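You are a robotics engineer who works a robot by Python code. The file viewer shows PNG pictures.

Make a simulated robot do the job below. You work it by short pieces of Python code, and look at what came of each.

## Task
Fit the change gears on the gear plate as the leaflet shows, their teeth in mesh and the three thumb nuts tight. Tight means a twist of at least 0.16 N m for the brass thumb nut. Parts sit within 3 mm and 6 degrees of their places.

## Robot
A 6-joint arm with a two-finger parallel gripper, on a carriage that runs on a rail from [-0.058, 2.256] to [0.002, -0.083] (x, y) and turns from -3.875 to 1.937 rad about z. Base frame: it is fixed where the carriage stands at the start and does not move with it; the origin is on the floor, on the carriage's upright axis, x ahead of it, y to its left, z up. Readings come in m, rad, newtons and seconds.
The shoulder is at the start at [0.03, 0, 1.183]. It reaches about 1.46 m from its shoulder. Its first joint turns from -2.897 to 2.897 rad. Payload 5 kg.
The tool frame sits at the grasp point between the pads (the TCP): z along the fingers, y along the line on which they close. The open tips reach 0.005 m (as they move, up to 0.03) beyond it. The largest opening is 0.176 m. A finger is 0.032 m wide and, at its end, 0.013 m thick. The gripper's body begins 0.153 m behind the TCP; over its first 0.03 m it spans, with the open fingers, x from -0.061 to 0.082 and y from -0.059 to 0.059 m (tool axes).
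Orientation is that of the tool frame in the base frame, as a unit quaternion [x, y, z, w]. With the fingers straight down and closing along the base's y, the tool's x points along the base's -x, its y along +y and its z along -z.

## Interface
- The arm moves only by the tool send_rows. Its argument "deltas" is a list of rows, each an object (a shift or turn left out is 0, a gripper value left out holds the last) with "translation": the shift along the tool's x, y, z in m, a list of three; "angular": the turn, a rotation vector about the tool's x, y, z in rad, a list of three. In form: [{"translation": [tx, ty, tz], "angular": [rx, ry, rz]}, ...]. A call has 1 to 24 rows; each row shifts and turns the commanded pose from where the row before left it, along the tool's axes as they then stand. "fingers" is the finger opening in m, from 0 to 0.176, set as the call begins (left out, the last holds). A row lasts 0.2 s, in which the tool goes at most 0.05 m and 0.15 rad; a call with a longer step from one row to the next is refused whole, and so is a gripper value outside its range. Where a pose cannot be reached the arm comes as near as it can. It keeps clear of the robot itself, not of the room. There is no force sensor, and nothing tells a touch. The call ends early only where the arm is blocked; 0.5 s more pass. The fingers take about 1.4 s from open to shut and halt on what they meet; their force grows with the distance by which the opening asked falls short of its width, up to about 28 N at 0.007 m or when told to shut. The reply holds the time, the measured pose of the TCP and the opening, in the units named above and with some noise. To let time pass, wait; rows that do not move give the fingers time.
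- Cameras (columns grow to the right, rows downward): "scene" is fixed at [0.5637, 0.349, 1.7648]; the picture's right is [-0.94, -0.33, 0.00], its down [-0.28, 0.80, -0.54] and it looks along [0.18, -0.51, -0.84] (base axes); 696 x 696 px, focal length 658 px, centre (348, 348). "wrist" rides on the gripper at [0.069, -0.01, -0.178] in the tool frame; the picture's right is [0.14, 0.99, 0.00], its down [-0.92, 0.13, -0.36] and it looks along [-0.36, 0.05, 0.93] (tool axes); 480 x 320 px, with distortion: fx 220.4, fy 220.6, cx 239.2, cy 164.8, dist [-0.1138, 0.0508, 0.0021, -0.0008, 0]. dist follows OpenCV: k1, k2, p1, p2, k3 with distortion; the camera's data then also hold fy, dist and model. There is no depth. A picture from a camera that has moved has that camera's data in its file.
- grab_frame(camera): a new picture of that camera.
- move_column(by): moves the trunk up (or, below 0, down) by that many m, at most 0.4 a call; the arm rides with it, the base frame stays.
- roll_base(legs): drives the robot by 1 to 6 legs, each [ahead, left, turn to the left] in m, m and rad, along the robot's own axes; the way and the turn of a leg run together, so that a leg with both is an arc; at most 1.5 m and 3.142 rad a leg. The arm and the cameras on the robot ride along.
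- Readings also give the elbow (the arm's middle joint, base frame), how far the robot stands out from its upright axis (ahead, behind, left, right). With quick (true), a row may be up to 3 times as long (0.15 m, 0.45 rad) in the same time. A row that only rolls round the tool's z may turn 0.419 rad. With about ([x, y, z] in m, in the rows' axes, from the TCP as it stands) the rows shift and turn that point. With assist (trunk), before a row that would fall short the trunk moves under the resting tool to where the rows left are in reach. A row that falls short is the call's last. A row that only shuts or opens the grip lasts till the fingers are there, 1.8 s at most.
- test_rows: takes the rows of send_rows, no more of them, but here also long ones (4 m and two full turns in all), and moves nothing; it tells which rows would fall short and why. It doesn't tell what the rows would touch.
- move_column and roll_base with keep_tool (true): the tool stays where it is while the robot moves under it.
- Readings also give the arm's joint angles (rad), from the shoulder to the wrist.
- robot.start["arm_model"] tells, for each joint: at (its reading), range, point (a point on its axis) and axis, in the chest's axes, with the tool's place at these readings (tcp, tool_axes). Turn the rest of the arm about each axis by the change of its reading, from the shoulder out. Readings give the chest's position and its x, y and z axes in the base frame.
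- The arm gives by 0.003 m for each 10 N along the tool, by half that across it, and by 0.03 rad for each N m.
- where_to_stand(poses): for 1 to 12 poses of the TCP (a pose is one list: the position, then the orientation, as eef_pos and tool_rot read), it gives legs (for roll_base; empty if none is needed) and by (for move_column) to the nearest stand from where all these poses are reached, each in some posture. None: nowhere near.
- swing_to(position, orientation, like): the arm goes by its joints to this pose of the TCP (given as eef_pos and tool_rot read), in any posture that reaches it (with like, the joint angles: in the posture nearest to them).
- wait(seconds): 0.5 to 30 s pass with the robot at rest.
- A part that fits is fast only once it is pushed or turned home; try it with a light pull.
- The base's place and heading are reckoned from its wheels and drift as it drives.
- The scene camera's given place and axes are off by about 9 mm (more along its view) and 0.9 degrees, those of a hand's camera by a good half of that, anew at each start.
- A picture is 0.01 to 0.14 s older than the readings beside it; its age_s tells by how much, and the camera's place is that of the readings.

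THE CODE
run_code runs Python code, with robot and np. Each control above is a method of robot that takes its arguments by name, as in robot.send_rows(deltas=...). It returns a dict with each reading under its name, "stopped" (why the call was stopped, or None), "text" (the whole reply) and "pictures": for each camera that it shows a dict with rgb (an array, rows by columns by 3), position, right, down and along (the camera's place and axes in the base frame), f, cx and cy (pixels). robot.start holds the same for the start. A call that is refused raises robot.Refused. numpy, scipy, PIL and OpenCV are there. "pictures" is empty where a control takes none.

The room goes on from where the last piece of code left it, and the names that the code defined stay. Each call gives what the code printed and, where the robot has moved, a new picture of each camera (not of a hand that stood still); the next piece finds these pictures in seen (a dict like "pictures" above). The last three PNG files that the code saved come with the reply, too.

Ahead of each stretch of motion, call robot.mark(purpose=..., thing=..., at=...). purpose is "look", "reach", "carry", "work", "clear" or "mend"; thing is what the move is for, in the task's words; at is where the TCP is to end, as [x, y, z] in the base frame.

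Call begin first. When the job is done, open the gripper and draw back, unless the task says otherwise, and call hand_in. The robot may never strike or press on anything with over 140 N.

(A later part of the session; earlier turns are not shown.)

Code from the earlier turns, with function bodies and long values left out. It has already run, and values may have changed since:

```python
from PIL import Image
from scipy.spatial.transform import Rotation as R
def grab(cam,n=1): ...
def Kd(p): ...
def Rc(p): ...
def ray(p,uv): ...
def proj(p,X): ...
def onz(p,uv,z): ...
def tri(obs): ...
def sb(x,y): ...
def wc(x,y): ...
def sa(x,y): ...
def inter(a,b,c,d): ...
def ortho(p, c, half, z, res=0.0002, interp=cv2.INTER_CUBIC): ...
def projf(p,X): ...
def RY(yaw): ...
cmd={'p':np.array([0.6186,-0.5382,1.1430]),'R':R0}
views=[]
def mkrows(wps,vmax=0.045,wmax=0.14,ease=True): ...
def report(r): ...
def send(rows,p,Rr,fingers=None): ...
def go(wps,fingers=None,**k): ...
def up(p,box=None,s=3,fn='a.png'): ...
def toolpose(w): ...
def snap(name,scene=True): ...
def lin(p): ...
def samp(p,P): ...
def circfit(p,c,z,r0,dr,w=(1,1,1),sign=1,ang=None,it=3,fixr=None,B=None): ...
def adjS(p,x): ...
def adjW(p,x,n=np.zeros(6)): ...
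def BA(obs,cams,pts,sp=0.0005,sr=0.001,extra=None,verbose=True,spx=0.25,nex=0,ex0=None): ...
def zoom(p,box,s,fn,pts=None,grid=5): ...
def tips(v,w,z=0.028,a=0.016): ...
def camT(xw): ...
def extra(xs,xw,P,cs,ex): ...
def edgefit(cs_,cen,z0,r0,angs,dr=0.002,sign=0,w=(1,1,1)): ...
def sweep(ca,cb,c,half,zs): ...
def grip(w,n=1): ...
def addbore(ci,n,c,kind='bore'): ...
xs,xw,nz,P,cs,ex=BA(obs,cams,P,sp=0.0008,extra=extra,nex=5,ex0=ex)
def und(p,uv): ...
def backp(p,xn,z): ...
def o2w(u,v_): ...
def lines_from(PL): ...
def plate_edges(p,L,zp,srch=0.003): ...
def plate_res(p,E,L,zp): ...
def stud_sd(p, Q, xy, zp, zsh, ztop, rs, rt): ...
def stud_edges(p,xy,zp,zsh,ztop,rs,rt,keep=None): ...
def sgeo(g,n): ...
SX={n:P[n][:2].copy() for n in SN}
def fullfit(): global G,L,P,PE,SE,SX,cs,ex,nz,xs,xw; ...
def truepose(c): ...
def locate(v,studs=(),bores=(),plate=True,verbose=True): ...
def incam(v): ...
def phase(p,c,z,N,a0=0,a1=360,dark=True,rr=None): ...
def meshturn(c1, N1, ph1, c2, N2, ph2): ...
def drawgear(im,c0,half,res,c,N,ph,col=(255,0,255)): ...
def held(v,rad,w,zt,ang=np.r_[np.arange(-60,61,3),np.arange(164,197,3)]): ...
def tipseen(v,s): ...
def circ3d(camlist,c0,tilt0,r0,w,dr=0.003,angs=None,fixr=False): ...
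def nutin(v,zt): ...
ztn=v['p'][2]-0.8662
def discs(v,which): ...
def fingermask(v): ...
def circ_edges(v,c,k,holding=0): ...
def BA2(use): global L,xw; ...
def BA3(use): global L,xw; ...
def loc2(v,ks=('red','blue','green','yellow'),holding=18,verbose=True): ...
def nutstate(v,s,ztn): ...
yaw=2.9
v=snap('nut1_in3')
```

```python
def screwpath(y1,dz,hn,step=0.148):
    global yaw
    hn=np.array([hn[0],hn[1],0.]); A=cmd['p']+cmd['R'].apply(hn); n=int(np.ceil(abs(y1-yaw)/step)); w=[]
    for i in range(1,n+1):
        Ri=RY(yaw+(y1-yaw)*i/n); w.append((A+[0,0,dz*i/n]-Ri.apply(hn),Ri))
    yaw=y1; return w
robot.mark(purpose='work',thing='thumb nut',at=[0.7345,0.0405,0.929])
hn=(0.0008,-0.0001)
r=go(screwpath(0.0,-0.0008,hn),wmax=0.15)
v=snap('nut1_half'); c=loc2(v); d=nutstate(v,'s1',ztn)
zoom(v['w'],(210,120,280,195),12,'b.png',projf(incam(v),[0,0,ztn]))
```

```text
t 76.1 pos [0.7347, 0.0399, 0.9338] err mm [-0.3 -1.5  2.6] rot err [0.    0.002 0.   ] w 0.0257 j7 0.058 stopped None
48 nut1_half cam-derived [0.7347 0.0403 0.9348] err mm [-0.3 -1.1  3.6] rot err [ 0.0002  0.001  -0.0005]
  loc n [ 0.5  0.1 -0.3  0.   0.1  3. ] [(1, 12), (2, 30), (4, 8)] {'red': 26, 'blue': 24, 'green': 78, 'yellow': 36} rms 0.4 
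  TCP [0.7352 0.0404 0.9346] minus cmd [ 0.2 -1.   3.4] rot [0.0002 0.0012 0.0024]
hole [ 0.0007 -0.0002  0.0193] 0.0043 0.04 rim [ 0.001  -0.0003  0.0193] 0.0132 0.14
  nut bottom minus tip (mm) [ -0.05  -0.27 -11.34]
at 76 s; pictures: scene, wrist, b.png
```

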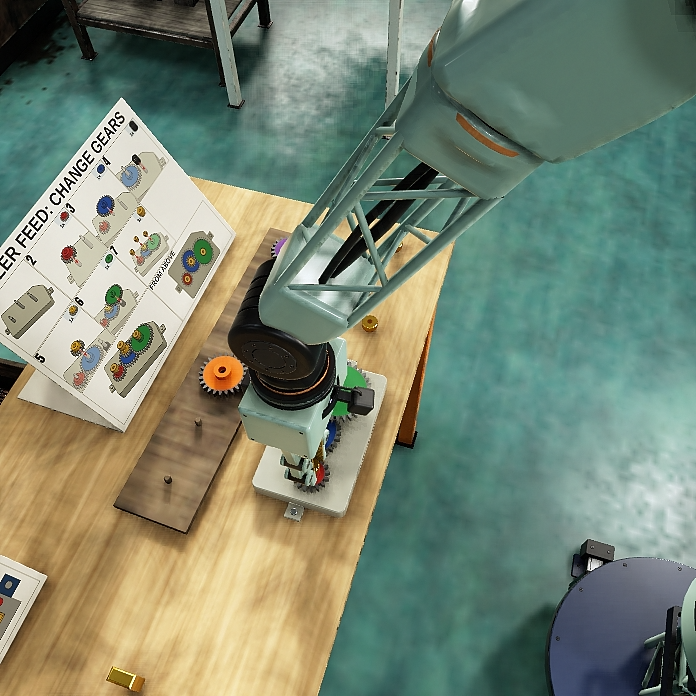

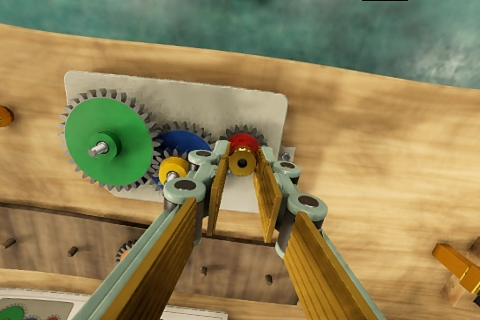

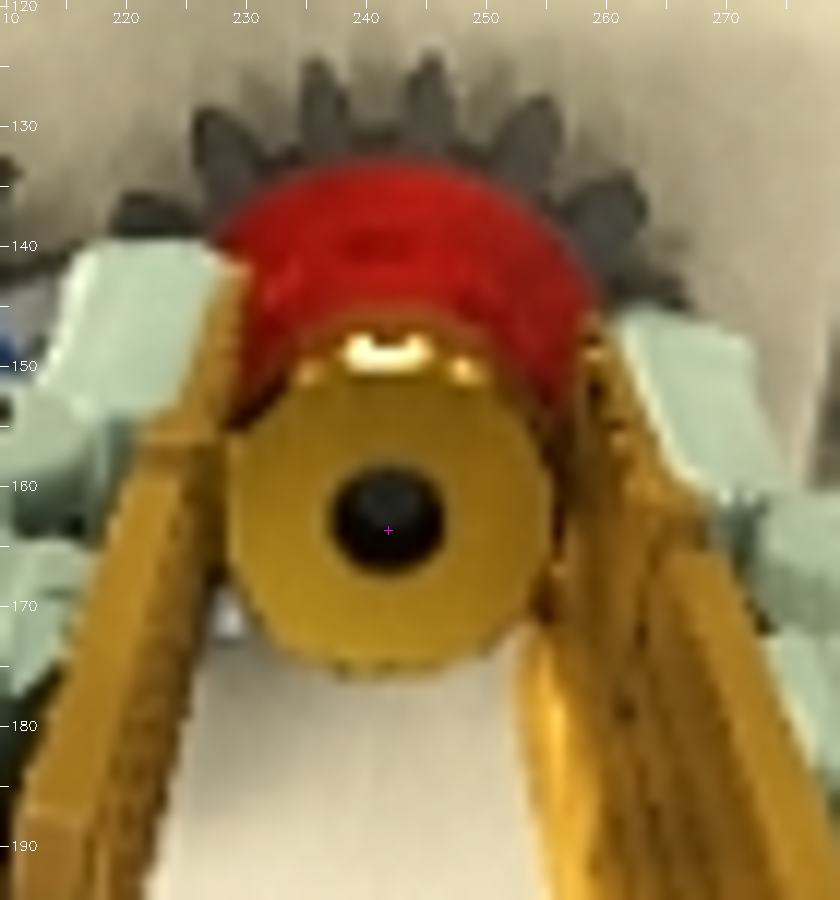

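```python
def roll(y1,dz=0.0,hn=(0,0),step=0.40,fingers=None):
    """pure rolls about the nut's axis, with small steps down between them"""
    global yaw
    hn=np.array([hn[0],hn[1],0.]); n=int(np.ceil(abs(y1-yaw)/step)); rows=[]
    for i in range(n): rows.append({'translation':[0,0,0],'angular':[0,0,-(y1-yaw)/n]})
    if dz: rows.insert(n//2,{'translation':[0,0,-dz],'angular':[0,0,0]})
    A=cmd['p']+cmd['R'].apply(hn); kw={} if fingers is None else {'fingers':fingers}
    if np.any(hn): kw['about']=hn.tolist()
    r=robot.send_rows(deltas=rows,**kw)
    yaw=y1; cmd['R']=RY(y1); cmd['p']=A+[0,0,dz]-cmd['R'].apply(hn); report(r); return r
try:
    r=roll(-2.85,-0.0005,hn)
except robot.Refused as e:
    print('refused',e); r=go(screwpath(-2.85,-0.0005,hn),wmax=0.15)
v=snap('nut1_stroke1'); c=loc2(v); d=nutstate(v,'s1',ztn)
zoom(v['w'],(210,120,280,195),12,'b.png',projf(incam(v),[0,0,ztn]))
```

```text
t 78.5 pos [0.7327, 0.0393, 0.9336] err mm [-0.8 -1.7  2.9] rot err [ 0.0005  0.0102 -0.0047] w 0.0257 j7 2.909 stopped None
49 nut1_stroke1 cam-derived [0.7305 0.0372 0.9357] err mm [-2.9 -3.8  5. ] rot err [-0.0002  0.0112 -0.0059]
  loc n [ 3.3  2.7 -2.3  0.9 -1.  -0.6] [(0, 17), (1, 15), (2, 53), (3, 12)] {'red': 27, 'blue': 42, 'green': 57, 'yellow': 55} rms 0.58 
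  TCP [0.7339 0.0399 0.9335] minus cmd [ 0.4 -1.1  2.8] rot [ 0.0007  0.0102 -0.0066]
hole [ 0.0006 -0.0002  0.0193] 0.0043 0.06 rim [ 0.0002 -0.0001  0.0193] 0.0128 0.11
  nut bottom minus tip (mm) [ -0.42  -0.28 -12.43]
at 78 s; pictures: scene, wrist, b.png
```

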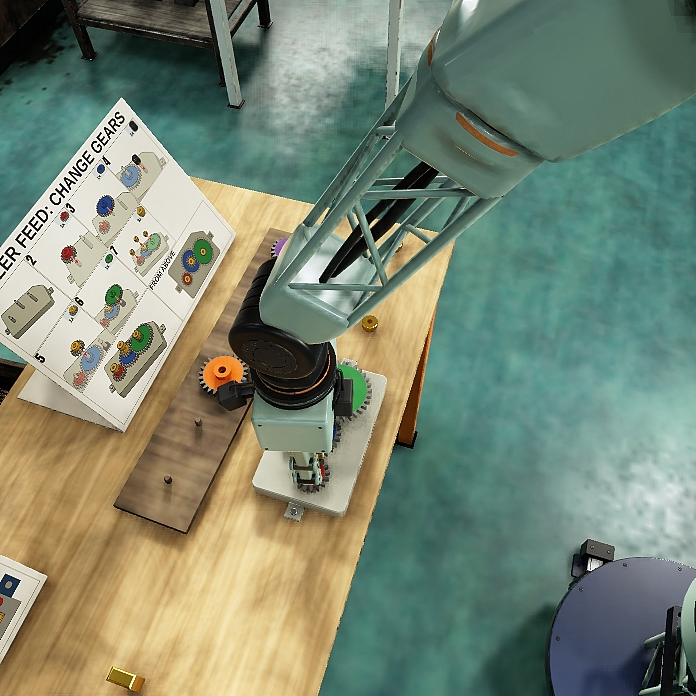

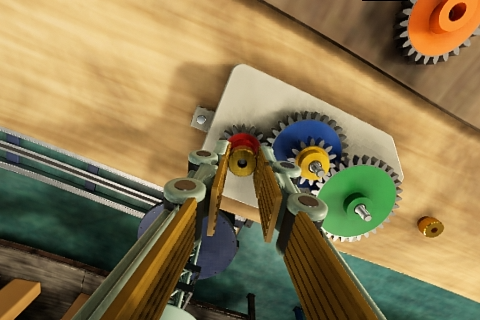

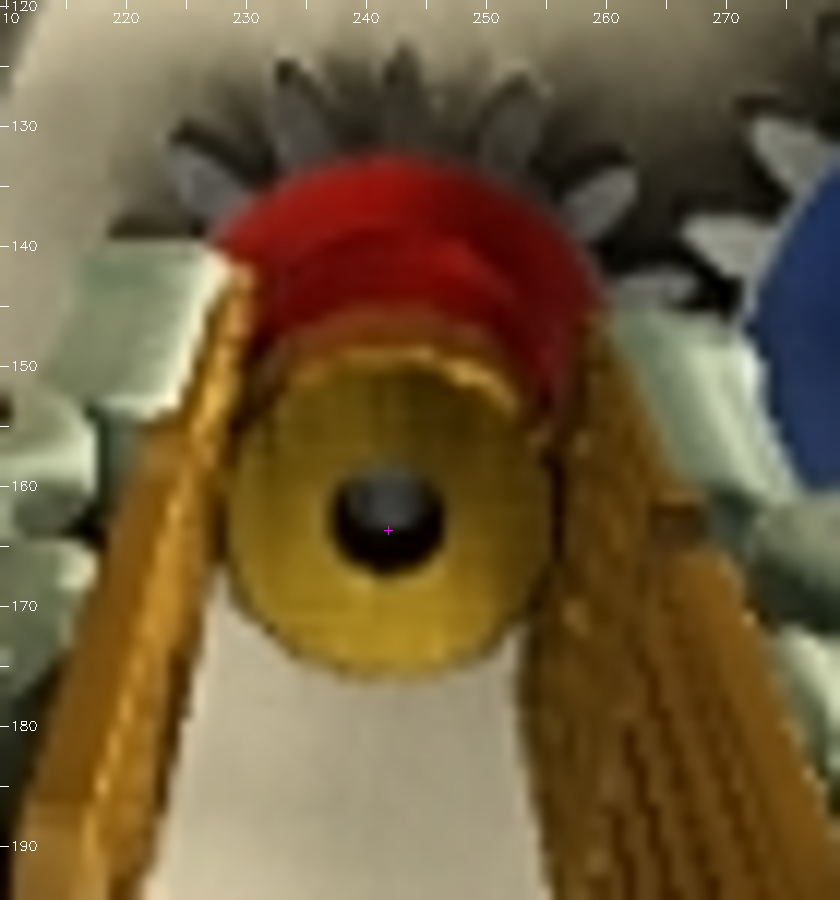

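```python
def holeview(idx,fn='a.png',half=0.007,zt_=None):
    ims=[]
    for i in idx:
        q=incam(views[i]); im=ortho(q,(0.0007,0),half,zt_ or ztn,0.00004).astype(float)
        ims.append(np.clip(im*2.2,0,255).astype(np.uint8)[::-1])
    Image.fromarray(np.hstack(ims)).save(fn)
holeview([46,47,48,49])
for i in (47,48,49):
    q=incam(views[i]); xs_=np.arange(-0.005,0.0066,0.0004); Q=np.c_[xs_,np.full(len(xs_),-0.0002),np.full(len(xs_),ztn)]
    print(i,samp(q,Q)[:,2].round().astype(int).tolist())
print((xs_*1000).round(1).tolist())
```

```text
47 [60, 73, 74, 55, 28, 8, 1, 0, 0, 0, -1, -2, 2, 14, 31, 48, 61, 66, 64, 59, 55, 49, 39, 30, 31, 42, 53, 54, 49]
48 [34, 39, 36, 22, 6, -3, -3, 0, 1, 1, -1, -2, 3, 15, 25, 30, 29, 27, 26, 26, 26, 23, 17, 12, 14, 25, 34, 35, 30]
49 [40, 40, 32, 17, 3, -3, -2, 0, 1, 0, -1, 1, 12, 33, 54, 63, 62, 59, 58, 56, 53, 51, 50, 51, 47, 38, 29, 22, 18]
[-5.0, -4.6, -4.2, -3.8, -3.4, -3.0, -2.6, -2.2, -1.8, -1.4, -1.0, -0.6, -0.2, 0.2, 0.6, 1.0, 1.4, 1.8, 2.2, 2.6, 3.0, 3.4, 3.8, 4.2, 4.6, 5.0, 5.4, 5.8, 6.2]
at 78 s; pictures: a.png
```

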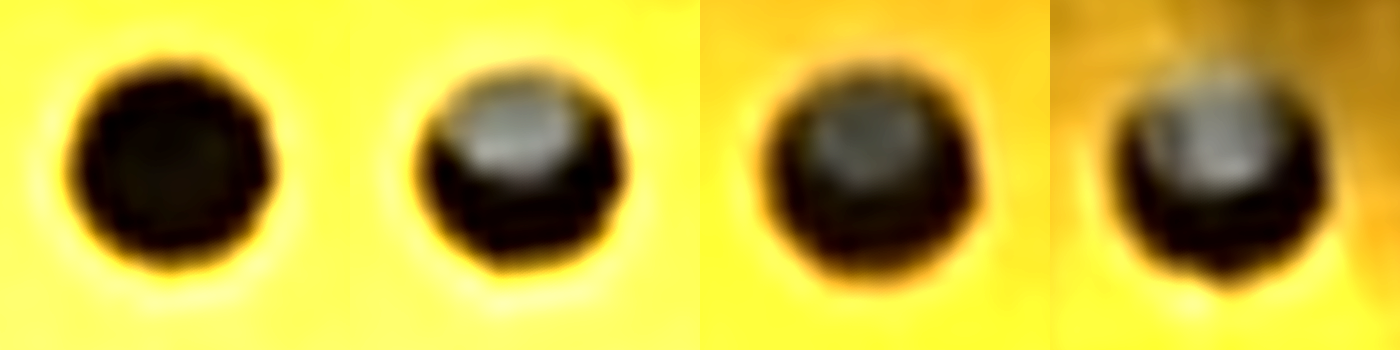

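```python
def rewind(y1,A,z,opening=0.036):
    global yaw
    grip(opening)
    n=int(np.ceil(abs(y1-yaw)/0.415)); tgt=np.array([A[0],A[1],z])
    rows=[{'translation':cmd['R'].inv().apply(tgt-cmd['p']).tolist(),'angular':[0,0,0]}] if np.linalg.norm(tgt-cmd['p'])>0.0002 else []
    if not rows: tgt=cmd['p']
    rows+=[{'translation':[0,0,0],'angular':[0,0,-(y1-yaw)/n]}]*n
    yaw=y1; return send(rows,tgt,RY(y1))
A1=np.array([0.7342,0.0413])
r=rewind(2.95,A1,cmd['p'][2])
v=snap('nut1_open1'); c=loc2(v)
def nutfree(v,s,zguess):
    cc,rr,e=circfit(v['c'],SX[s],zguess,0.0043,0.002,sign=0)
    X,er=None,None
    o,d=ray(v['c'],projf(v['c'],cc)[0]); t=((SX[s]-o[:2])@d[:2])/(d[:2]@d[:2]); X=o+d*t
    print('  hole on axis: top z',X[2].round(4),'side',((X[:2]-SX[s])*1000).round(2),round(rr,4),round(e,2),'axis in tool',v['R'].inv().apply([*SX[s],X[2]]-v['p']).round(4)); return X[2]
nutfree(v,'s1',0.914)
zoom(v['w'],(210,120,280,195),12,'b.png',projf(incam(v),[0,0,ztn]))
```

```text
t 79.2 pos [0.7342, 0.0404, 0.9323] err mm [ 0.7 -0.6  1.6] rot err [0.0031 0.0065 0.0015] w 0.036 j7 2.901 stopped None
t 83.5 pos [0.7342, 0.0399, 0.932] err mm [ 0.  -1.4  1.3] rot err [0.0026 0.0058 0.0054] w 0.036 j7 -2.904 stopped None
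50 nut1_open1 cam-derived [0.7317 0.0383 0.9319] err mm [-2.5 -3.   1.2] rot err [0.002  0.0051 0.0057]
  loc n [ 2.9  1.8  0.2  0.1 -0.4 -1.4] [(0, 33), (1, 13), (2, 53), (3, 12)] {'red': 31, 'blue': 48, 'green': 83, 'yellow': 85} rms 0.58 
  TCP [0.7346 0.0401 0.9321] minus cmd [ 0.4 -1.2  1.4] rot [0.0021 0.0048 0.0043]
  hole on axis: top z 0.915 side [-0.   -0.09] 0.0043 0.08 axis in tool [-0.     -0.0004  0.0171]
at 84 s; pictures: scene, wrist, b.png
```

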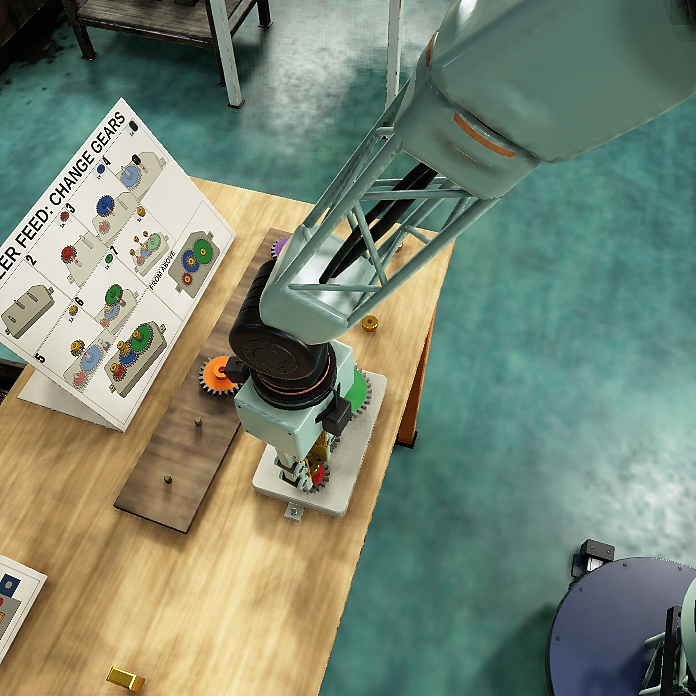

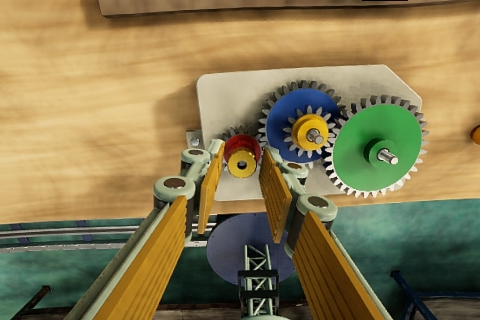

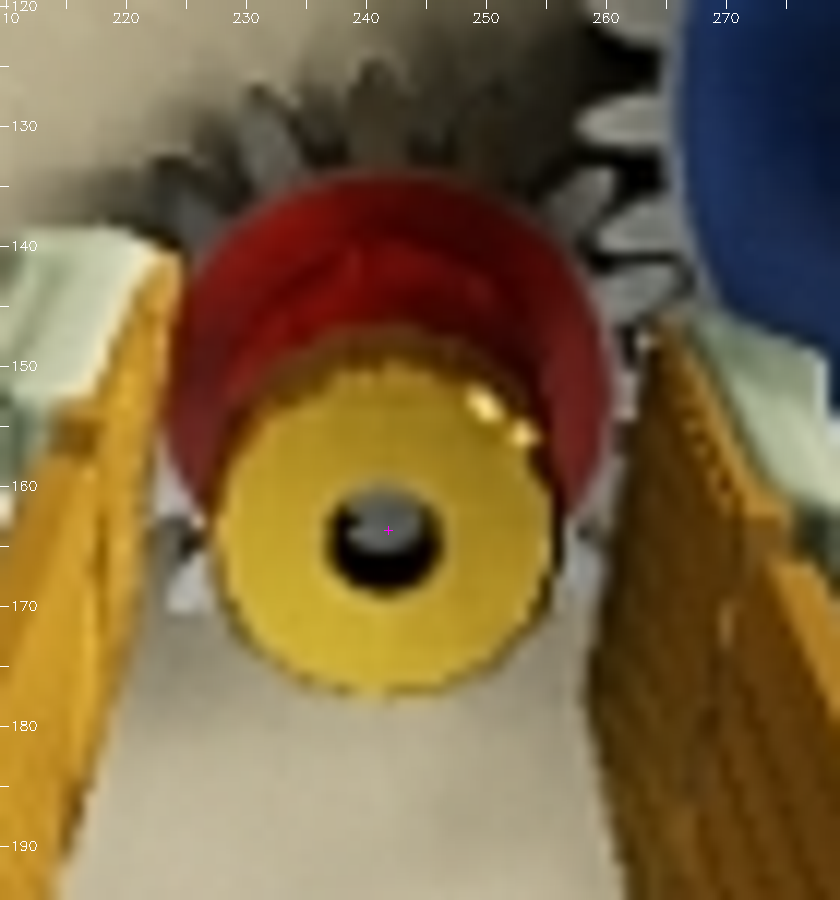

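```python
def tipdepth(v,zt_):
    q=incam(v); h=circfit(q,(0,0),zt_,0.0043,0.002,sign=0)[0]
    xs_=np.arange(-0.0035,0.0036,0.0001); Q=np.c_[h[0]+xs_,np.full(len(xs_),h[1]),np.full(len(xs_),zt_)]
    b=samp(q,Q)[:,2]; k=np.gradient(b).argmax(); print('  hole',h.round(4),'tip edge',round(xs_[k]*1000,2),'depth ~',round((xs_[k]*1000+3)/0.38,1))
for i in (47,48,49): tipdepth(views[i],ztn)
tipdepth(views[50],0.0171)
r=grip(0.0)
r=roll(-2.85,-0.0013)
v=snap('nut1_stroke2'); c=loc2(v); nutfree(v,'s1',0.9135); tipdepth(v,0.0171)
zoom(v['w'],(210,120,280,195),12,'b.png',projf(incam(v),[0,0,ztn]))
```

```text
hole [ 0.0009 -0.0002  0.0193] tip edge -0.3 depth ~ 7.1
  hole [ 0.0007 -0.0002  0.0193] tip edge -0.5 depth ~ 6.6
  hole [ 0.0006 -0.0002  0.0193] tip edge -0.4 depth ~ 6.8
  hole [-0.     -0.0003  0.0171] tip edge -0.8 depth ~ 5.8
t 84.1 pos [0.734, 0.0402, 0.9322] err mm [-0.2 -1.1  1.5] rot err [0.0024 0.0038 0.0034] w 0.0255 j7 -2.906 stopped None
t 88.6 pos [0.733, 0.04, 0.9308] err mm [-1.2 -1.3  1.4] rot err [0.0017 0.0023 0.0015] w 0.0255 j7 2.904 stopped None
51 nut1_stroke2 cam-derived [0.732  0.0388 0.9313] err mm [-2.2 -2.5  1.9] rot err [0.0013 0.0036 0.0011]
  loc n [ 2.4  1.5  0.1  0.1 -0.  -0.1] [(0, 17), (1, 15), (2, 53), (3, 11)] {'red': 24, 'blue': 40, 'green': 55, 'yellow': 55} rms 0.55 
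  TCP [0.7344 0.0402 0.9314] minus cmd [ 0.2 -1.1  2. ] rot [0.0013 0.0035 0.001 ]
  hole on axis: top z 0.9137 side [ 0.02 -0.05] 0.0043 0.04 axis in tool [ 0.0002 -0.0002  0.0176]
  hole [ 0.0004 -0.0002  0.0171] tip edge -1.3 depth ~ 4.5
at 89 s; pictures: scene, wrist, b.png
```

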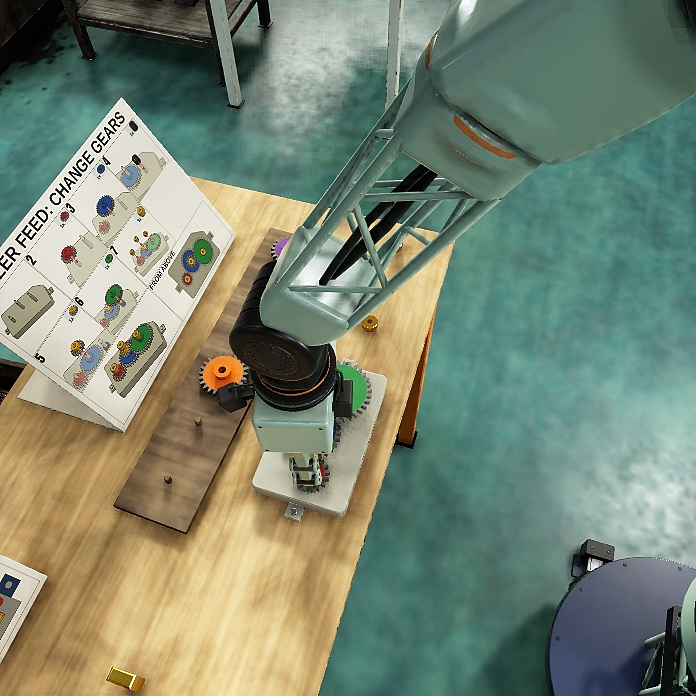

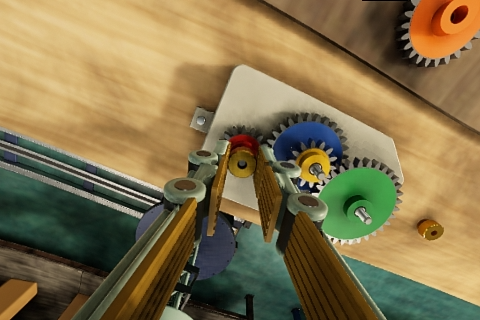

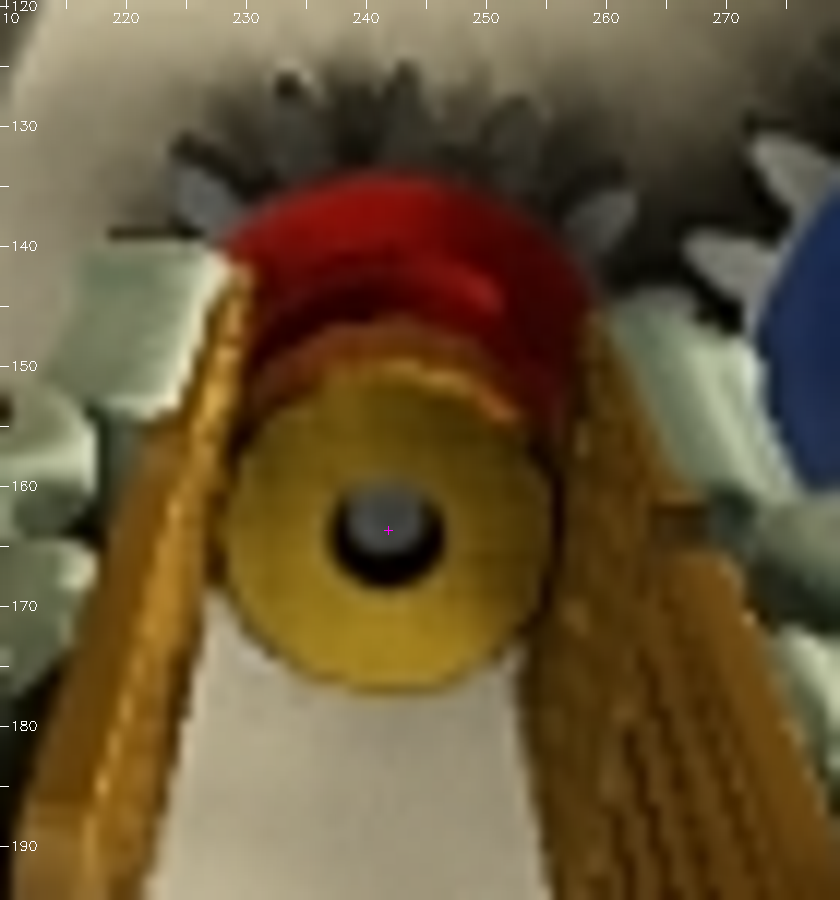

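```python
A1=np.array([0.7343,0.0415])
r=rewind(2.95,A1,cmd['p'][2])
r=grip(0.0)
r=roll(-2.85,-0.0011)
v=snap('nut1_stroke3'); c=loc2(v); nutfree(v,'s1',0.9125); tipdepth(v,0.0171)
zoom(v['w'],(210,120,280,195),12,'b.png',projf(incam(v),[0,0,ztn]))
```

```text
t 89.4 pos [0.733, 0.04, 0.9308] err mm [-1.2 -1.3  1.4] rot err [-0.0003  0.002   0.0015] w 0.036 j7 2.904 stopped None
t 93.8 pos [0.7342, 0.0403, 0.9305] err mm [-0.1 -1.2  1.1] rot err [-0.     -0.      0.0054] w 0.036 j7 -2.901 stopped None
t 94.6 pos [0.7346, 0.04, 0.9315] err mm [ 0.3 -1.5  2.1] rot err [-0.002   0.0002  0.0034] w 0.0257 j7 -2.896 stopped None
t 99.0 pos [0.7332, 0.0405, 0.9298] err mm [-1.1 -1.   1.5] rot err [-0.0026  0.0037  0.0015] w 0.0257 j7 2.913 stopped None
52 nut1_stroke3 cam-derived [0.7326 0.0385 0.9306] err mm [-1.7 -3.   2.3] rot err [-0.0022  0.0039 -0.0003]
  loc n [ 2.2  2.1  0.2  0.1  0.  -0.1] [(0, 18), (1, 15), (2, 53), (3, 11)] {'red': 23, 'blue': 41, 'green': 56, 'yellow': 53} rms 0.5 
  TCP [0.7348 0.0405 0.9308] minus cmd [ 0.5 -1.   2.5] rot [-0.0021  0.0039 -0.0004]
  hole on axis: top z 0.9137 side [ 0.02 -0.05] 0.004 0.14 axis in tool [-0.0002 -0.0001  0.017 ]
  hole [-0.0003 -0.0001  0.0171] tip edge -1.5 depth ~ 3.9
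at 99 s; pictures: scene, wrist, b.png
```

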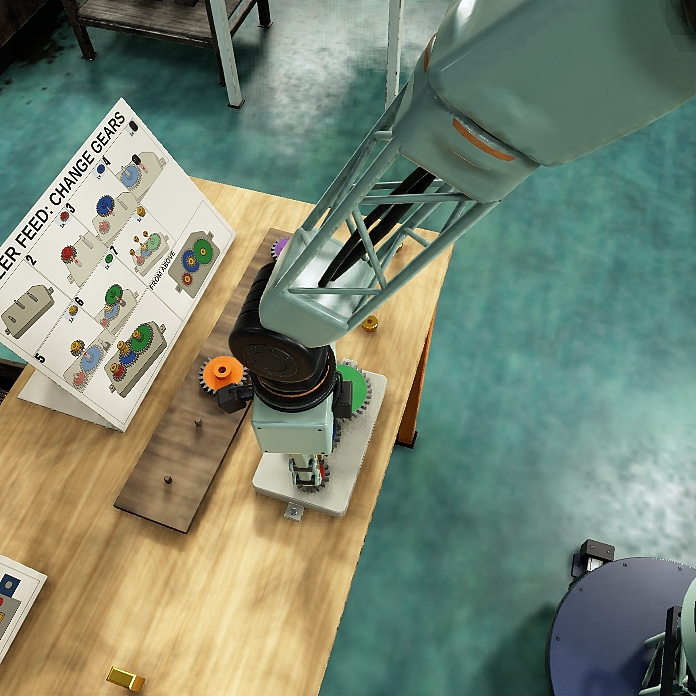

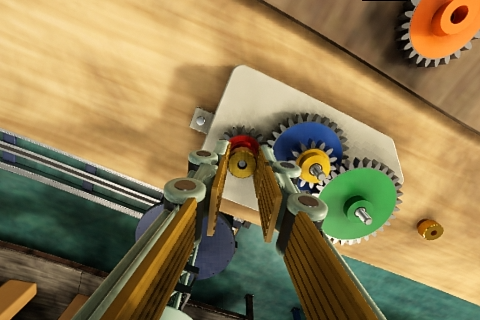

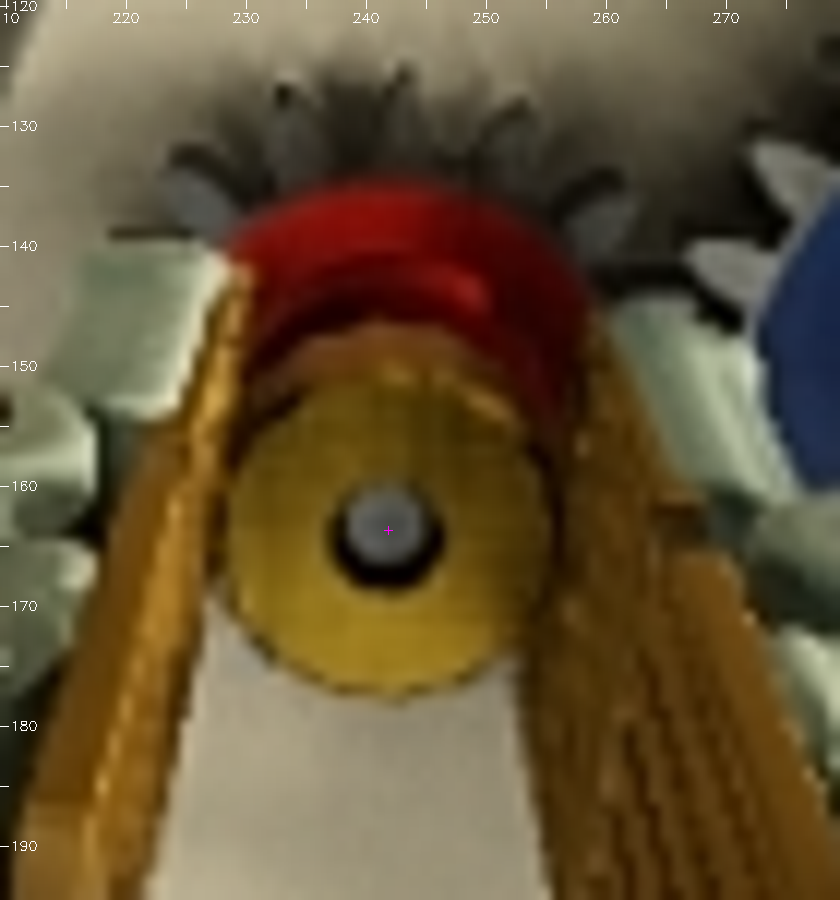

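```python
def twist(v):
    a=(v['tR']*v['cmd'][1].inv()).as_rotvec()[2]; b=(R.from_quat(v['quat'])*v['cmd'][1].inv()).as_rotvec()[2]
    print('  twist lag',round(a,4),round(b,4),'width',v['width']); return (a+b)/2
def stroke(s,ends,name,pitch=0.0012,ztool=0.0171,hn=(0,0)):
    for y1 in ends:
        roll(y1,round(-pitch*abs(y1-yaw)/6.283,5),hn)
        v=snap(name); loc2(v,verbose=False); t=twist(v); tipdepth(v,ztool)
        print('  TCP',v['p'].round(4),((v['p']-v['cmd'][0])*1000).round(1))
        if t>0.008: return True
    return False
r=rewind(2.95,A1,cmd['p'][2])
r=grip(0.0)
print(stroke('s1',[0.05,-2.85],'nut1_stroke4'))
zoom(views[-1]['w'],(210,120,280,195),12,'b.png',projf(incam(v),[0,0,ztn]))
```

```text
t 99.8 pos [0.7331, 0.0401, 0.9308] err mm [-1.2 -1.4  2.5] rot err [-0.0026  0.0037  0.0015] w 0.0359 j7 2.911 stopped None
t 104.0 pos [0.7344, 0.041, 0.9305] err mm [ 0.1 -0.5  2.2] rot err [-0.004   0.0004  0.0074] w 0.0359 j7 -2.894 stopped None
t 104.8 pos [0.7343, 0.0409, 0.9306] err mm [ 0.  -0.6  2.3] rot err [-0.004   0.0004  0.0054] w 0.0255 j7 -2.892 stopped None
t 107.4 pos [0.7337, 0.0398, 0.9294] err mm [-0.6 -1.7  1.6] rot err [-0.004   0.0019 -0.002 ] w 0.0255 j7 0.021 stopped None
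53 nut1_stroke4 cam-derived [0.7329 0.0407 0.9307] err mm [-1.4 -0.8  3. ] rot err [-0.0043  0.0015 -0.0026]
  twist lag -0.0026 -0.002 width 0.0255
  hole [-0.0006 -0.0003  0.0171] tip edge -1.5 depth ~ 3.9
  TCP [0.7338 0.0406 0.9299] [-0.5 -0.9  2.2]
t 109.8 pos [0.7338, 0.0393, 0.9297] err mm [-0.5 -2.2  2.5] rot err [-0.0037 -0.0026  0.0035] w 0.0255 j7 2.911 stopped None
54 nut1_stroke4 cam-derived [0.7329 0.0382 0.9304] err mm [-1.4 -3.3  3.2] rot err [-0.0039  0.0013  0.0033]
  twist lag 0.0033 0.0035 width 0.0255
  hole [-0.0008  0.0001  0.0171] tip edge -1.4 depth ~ 4.2
  TCP [0.7348 0.0405 0.9288] [ 0.5 -1.   1.6]
False
at 110 s; pictures: scene, wrist, b.png
```

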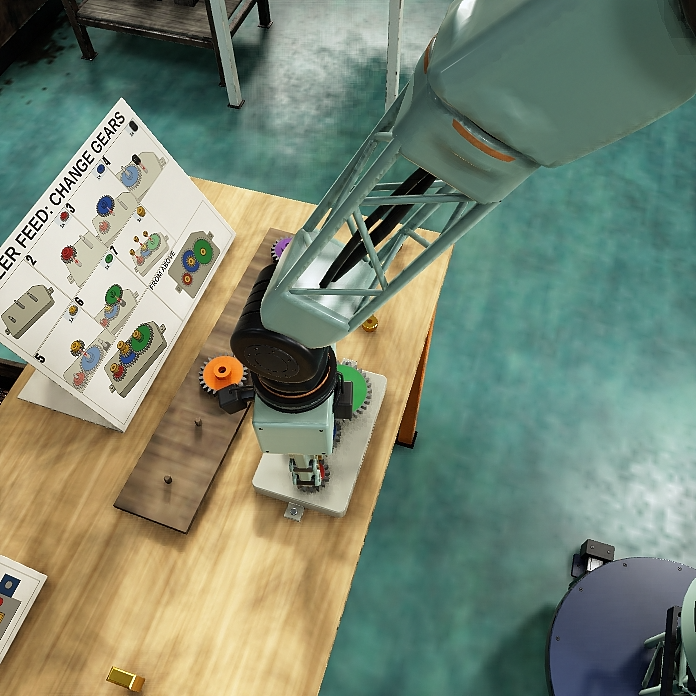

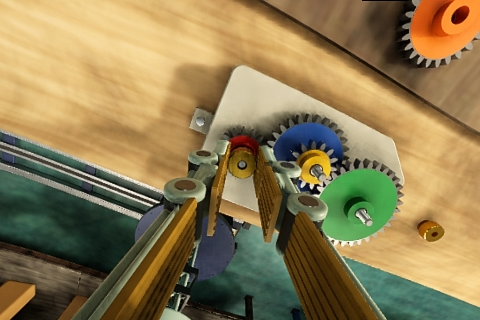

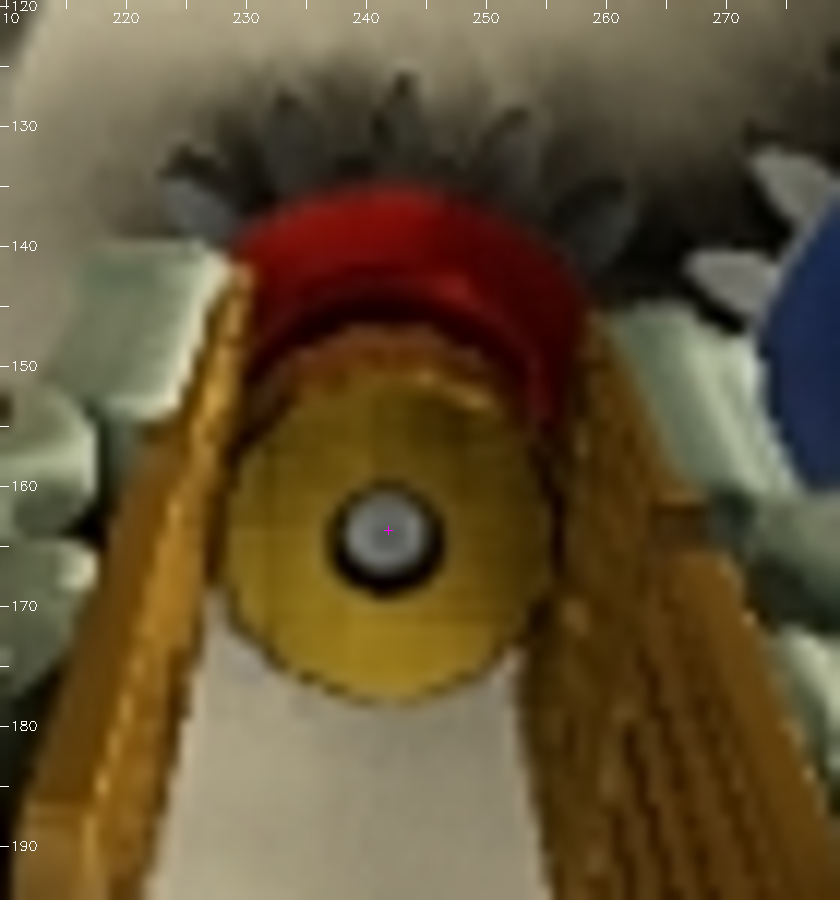

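```python
def tipdepth(v,zt_):
    q=incam(v); h=circfit(q,(0,0),zt_,0.0043,0.0016,w=(1,0,-1),sign=1); t=circfit(q,h[0]+[0.001,0,0],zt_,0.003,0.0013,w=(0,0,1),sign=-1,ang=np.arange(70,291,6),fixr=0.003)
    print('  hole',h[0].round(4),round(h[1],4),'tip',t[0].round(4),'depth ~',round((t[0][0]-h[0][0])*1000/0.385,1))
for i in range(47,55): tipdepth(views[i],0.0171 if i>49 else ztn)
r=rewind(2.95,A1,cmd['p'][2])
r=grip(0.0)
print(stroke('s1',[1.75,0.55],'nut1_stroke5'))
zoom(views[-1]['w'],(210,120,280,195),12,'b.png',projf(incam(v),[0,0,ztn]))
```

```text
hole [ 0.0011 -0.0001  0.0193] 0.004 tip [ 0.0037 -0.0006  0.0193] depth ~ 6.7
  hole [ 0.0009 -0.0001  0.0193] 0.0041 tip [ 0.0034 -0.0005  0.0193] depth ~ 6.6
  hole [ 0.0008 -0.0001  0.0193] 0.0041 tip [ 0.003  -0.0006  0.0193] depth ~ 5.8
  hole [ 0.     -0.0003  0.0171] 0.0039 tip [ 0.0021 -0.0007  0.0171] depth ~ 5.4
  hole [ 0.0004 -0.0001  0.0171] 0.004 tip [ 0.0021 -0.0005  0.0171] depth ~ 4.4
  hole [ 0.0002 -0.0001  0.0171] 0.0041 tip [ 0.0014 -0.0004  0.0171] depth ~ 3.0
  hole [-0.0001 -0.0002  0.0171] 0.0041 tip [ 0.001  -0.0004  0.0171] depth ~ 2.9
  hole [-0.0001 -0.0001  0.0171] 0.0042 tip [ 0.0008 -0.0003  0.0171] depth ~ 2.3
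t 110.6 pos [0.7334, 0.0409, 0.9286] err mm [-0.9 -0.6  1.4] rot err [-0.0037 -0.0026  0.0035] w 0.0362 j7 2.913 stopped None
t 114.8 pos [0.7352, 0.0403, 0.9286] err mm [ 0.9 -1.2  1.4] rot err [-0.0018  0.0022  0.0114] w 0.0362 j7 -2.897 stopped None
t 115.6 pos [0.7351, 0.0398, 0.9286] err mm [ 0.8 -1.7  1.4] rot err [-0.0038  0.0024  0.0012] w 0.0257 j7 -2.885 stopped None
t 117.2 pos [0.7337, 0.0393, 0.9287] err mm [-0.6 -2.2  1.7] rot err [-0.     -0.     -0.0022] w 0.0257 j7 -1.689 stopped None
55 nut1_stroke5 cam-derived [0.733  0.0387 0.9288] err mm [-1.3 -2.8  1.9] rot err [ 0.0002  0.0008 -0.003 ]
  twist lag -0.003 -0.0022 width 0.0257
  hole [-0.0003 -0.0001  0.0171] 0.0042 tip [ 0.0006 -0.0003  0.0171] depth ~ 2.3
  TCP [0.7343 0.0396 0.9293] [ 0.  -1.9  2.4]
t 118.5 pos [0.734, 0.039, 0.9284] err mm [-0.3 -2.5  1.7] rot err [ 0.0025 -0.0014  0.003 ] w 0.0264 j7 -0.499 stopped None
56 nut1_stroke5 cam-derived [0.7338 0.0405 0.9298] err mm [-0.5 -1.   3.1] rot err [0.0019 0.0009 0.0053]
  twist lag 0.0053 0.003 width 0.0264
  hole [ 0.0004 -0.0001  0.0171] 0.0042 tip [ 0.0013 -0.0004  0.0171] depth ~ 2.3
  TCP [0.7343 0.0404 0.929 ] [ 0.  -1.1  2.3]
False
at 119 s; pictures: scene, wrist, b.png
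```

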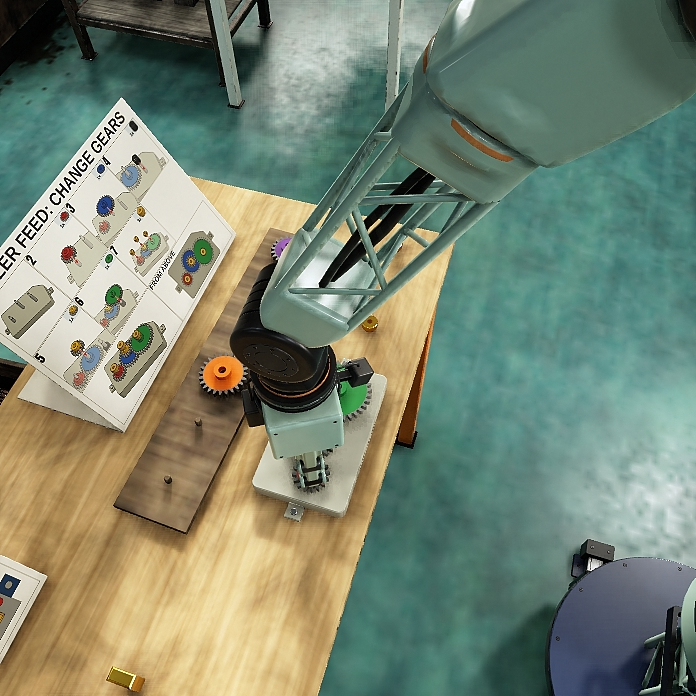

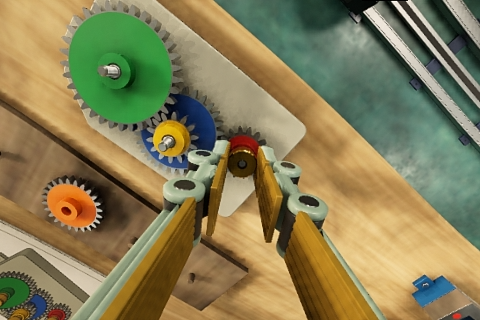

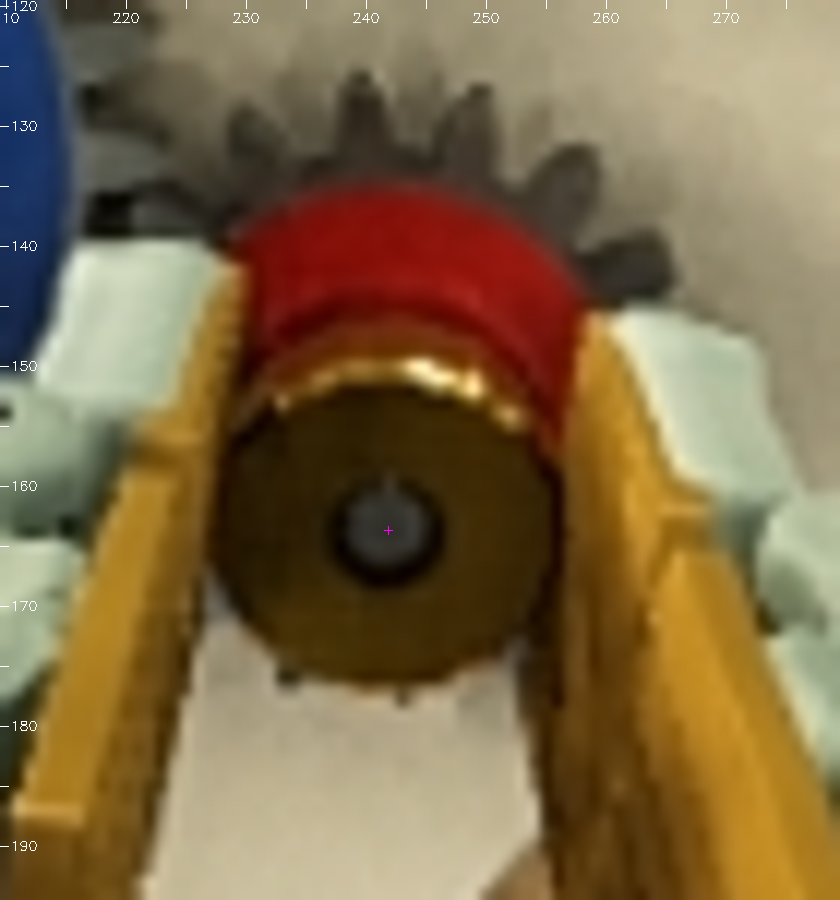

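```python
def final_twist(n=3,step=0.14):
    for i in range(n):
        roll(yaw-step)
        v=snap('twist',scene=False); twist(v)
    return v
v=final_twist(); loc2(v); tipdepth(v,0.0171)
ims=[zoom(views[i]['w'],(222,140,262,182),8,None,grid=0) for i in range(-4,0)]
Image.fromarray(np.clip(np.hstack(ims)*1.5,0,255).astype(np.uint8)).save('a.png')
```

```text
t 119.2 pos [0.7345, 0.0392, 0.9283] err mm [ 0.2 -2.3  1.6] rot err [0.     0.     0.0072] w 0.0254 j7 -0.36 stopped None
57 twist cam-derived [0.7337 0.0411 0.9293] err mm [-0.6 -0.4  2.5] rot err [ 0.0017 -0.0015  0.0059]
  twist lag 0.0059 0.0072 width 0.0254
t 119.8 pos [0.7345, 0.0396, 0.9284] err mm [ 0.2 -1.9  1.7] rot err [ 0.0005 -0.004   0.0169] w 0.0258 j7 -0.227 stopped None
58 twist cam-derived [0.7339 0.0418 0.9293] err mm [-0.4  0.3  2.6] rot err [-0.0002 -0.0051  0.0161]
  twist lag 0.0161 0.0169 width 0.0258
t 120.4 pos [0.734, 0.0403, 0.9286] err mm [-0.3 -1.2  1.9] rot err [-0.0059 -0.0024  0.0081] w 0.0265 j7 -0.07 stopped None
59 twist cam-derived [0.7344 0.0399 0.9303] err mm [ 0.1 -1.6  3.6] rot err [-0.0044 -0.0027  0.0085]
  twist lag 0.0085 0.0081 width 0.0265
  loc n [ 0.2  0.6 -1.7  0.4  0.7  4.1] [(1, 12), (2, 32), (4, 9)] {'red': 21, 'blue': 28, 'green': 80, 'yellow': 40} rms 0.53 
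  TCP [0.7345 0.0406 0.9286] minus cmd [ 0.2 -0.9  1.9] rot [-0.004  -0.002   0.0126]
  hole [ 0.0005 -0.0002  0.0171] 0.0042 tip [ 0.0013 -0.0003  0.0171] depth ~ 2.0
at 120 s; pictures: scene, wrist, a.png
```

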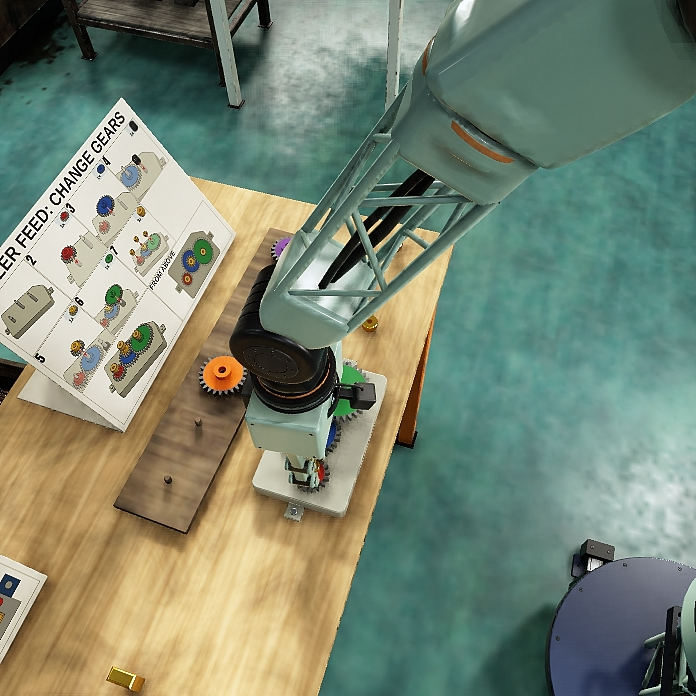

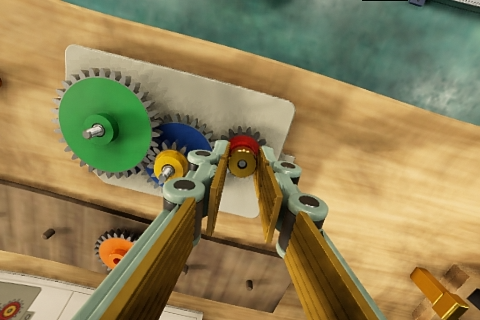

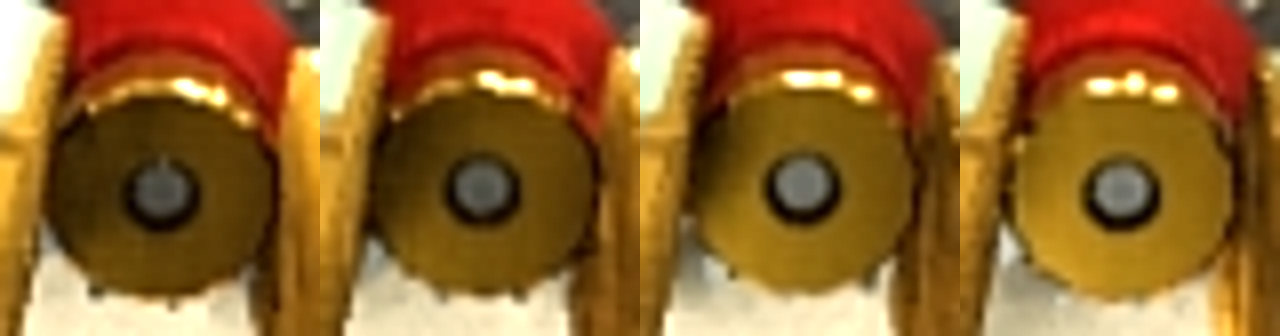

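```python
robot.mark(purpose='clear',thing='thumb nut',at=[0.7343,0.0415,0.975])
r=grip(0.038)
r=go([((0.7343,0.0415,0.95),RY(yaw),0.025),((0.735,0.036,0.978),RY(yaw+0.1))])
v=snap('nut1_left'); loc2(v,holding=0); zoom(v['w'],(200,100,290,180),10,'a.png')
robot.mark(purpose='reach',thing='thumb nut',at=[0.739,-0.244,0.886])
yaw=1.5; Rn=RY(yaw)
r=go([((0.737,-0.05,0.985),RY(0.52)),((0.7385,-0.16,0.98),RY(0.94)),((0.739,-0.232,0.945),RY(1.24)),((0.7395,-0.2432,0.912),Rn,0.018)])
v=snap('over_nut2'); c=locate(v,[],['nut2'],plate=True)
zoom(v['w'],(190,110,300,200),10,'b.png',projf(c,P['nut2'])); print(P['nut2'])
h=nutin(v,v['p'][2]-0.8662)
```

```text
t 121.0 pos [0.734, 0.0407, 0.9285] err mm [-0.3 -0.8  1.8] rot err [ 0.0041 -0.0017  0.0081] w 0.0376 j7 -0.087 stopped None
t 121.9 pos [0.7355, 0.0363, 0.9779] err mm [ 0.5  0.3 -0.1] rot err [0.002  0.0002 0.0046] w 0.0376 j7 -0.187 stopped None
60 nut1_left cam-derived [0.7351 0.0372 0.9789] err mm [0.1 1.2 0.9] rot err [0.0023 0.0005 0.0058]
  loc n [ 0.7 -0.   0.5  0.3 -0.1  0.2] [(1, 17), (2, 33), (3, 8), (4, 10)] {'red': 74, 'blue': 38, 'green': 88, 'yellow': 59} rms 0.62 
  TCP [0.7357 0.0371 0.9794] minus cmd [0.7 1.1 1.4] rot [0.0025 0.0004 0.006 ]
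t 124.6 pos [0.7423, -0.2414, 0.9138] err mm [2.8 1.8 1.8] rot err [0.0015 0.0014 0.0071] w 0.0376 j7 -1.838 stopped None
61 over_nut2 cam-derived [ 0.7403 -0.2418  0.9154] err mm [0.8 1.4 3.4] rot err [0.0027 0.0002 0.0065]
locate n [ 1.4  0.8 -0.7 -0.1 -0.   2. ] edges [(0, 44), (2, 31)] {} ['nut2'] rms 0.68 
  TCP [ 0.7416 -0.2411  0.9147] minus cmd [2.1 2.1 2.7] rot [0.0026 0.0002 0.0084]
[ 0.73887949 -0.24391419  0.86623674]
hole [0.001  0.0019 0.0485] 0.0032 0.31 rim [0.0023 0.0028 0.0485] 0.0123 0.11
at 125 s; pictures: scene, wrist, a.png, b.png
```

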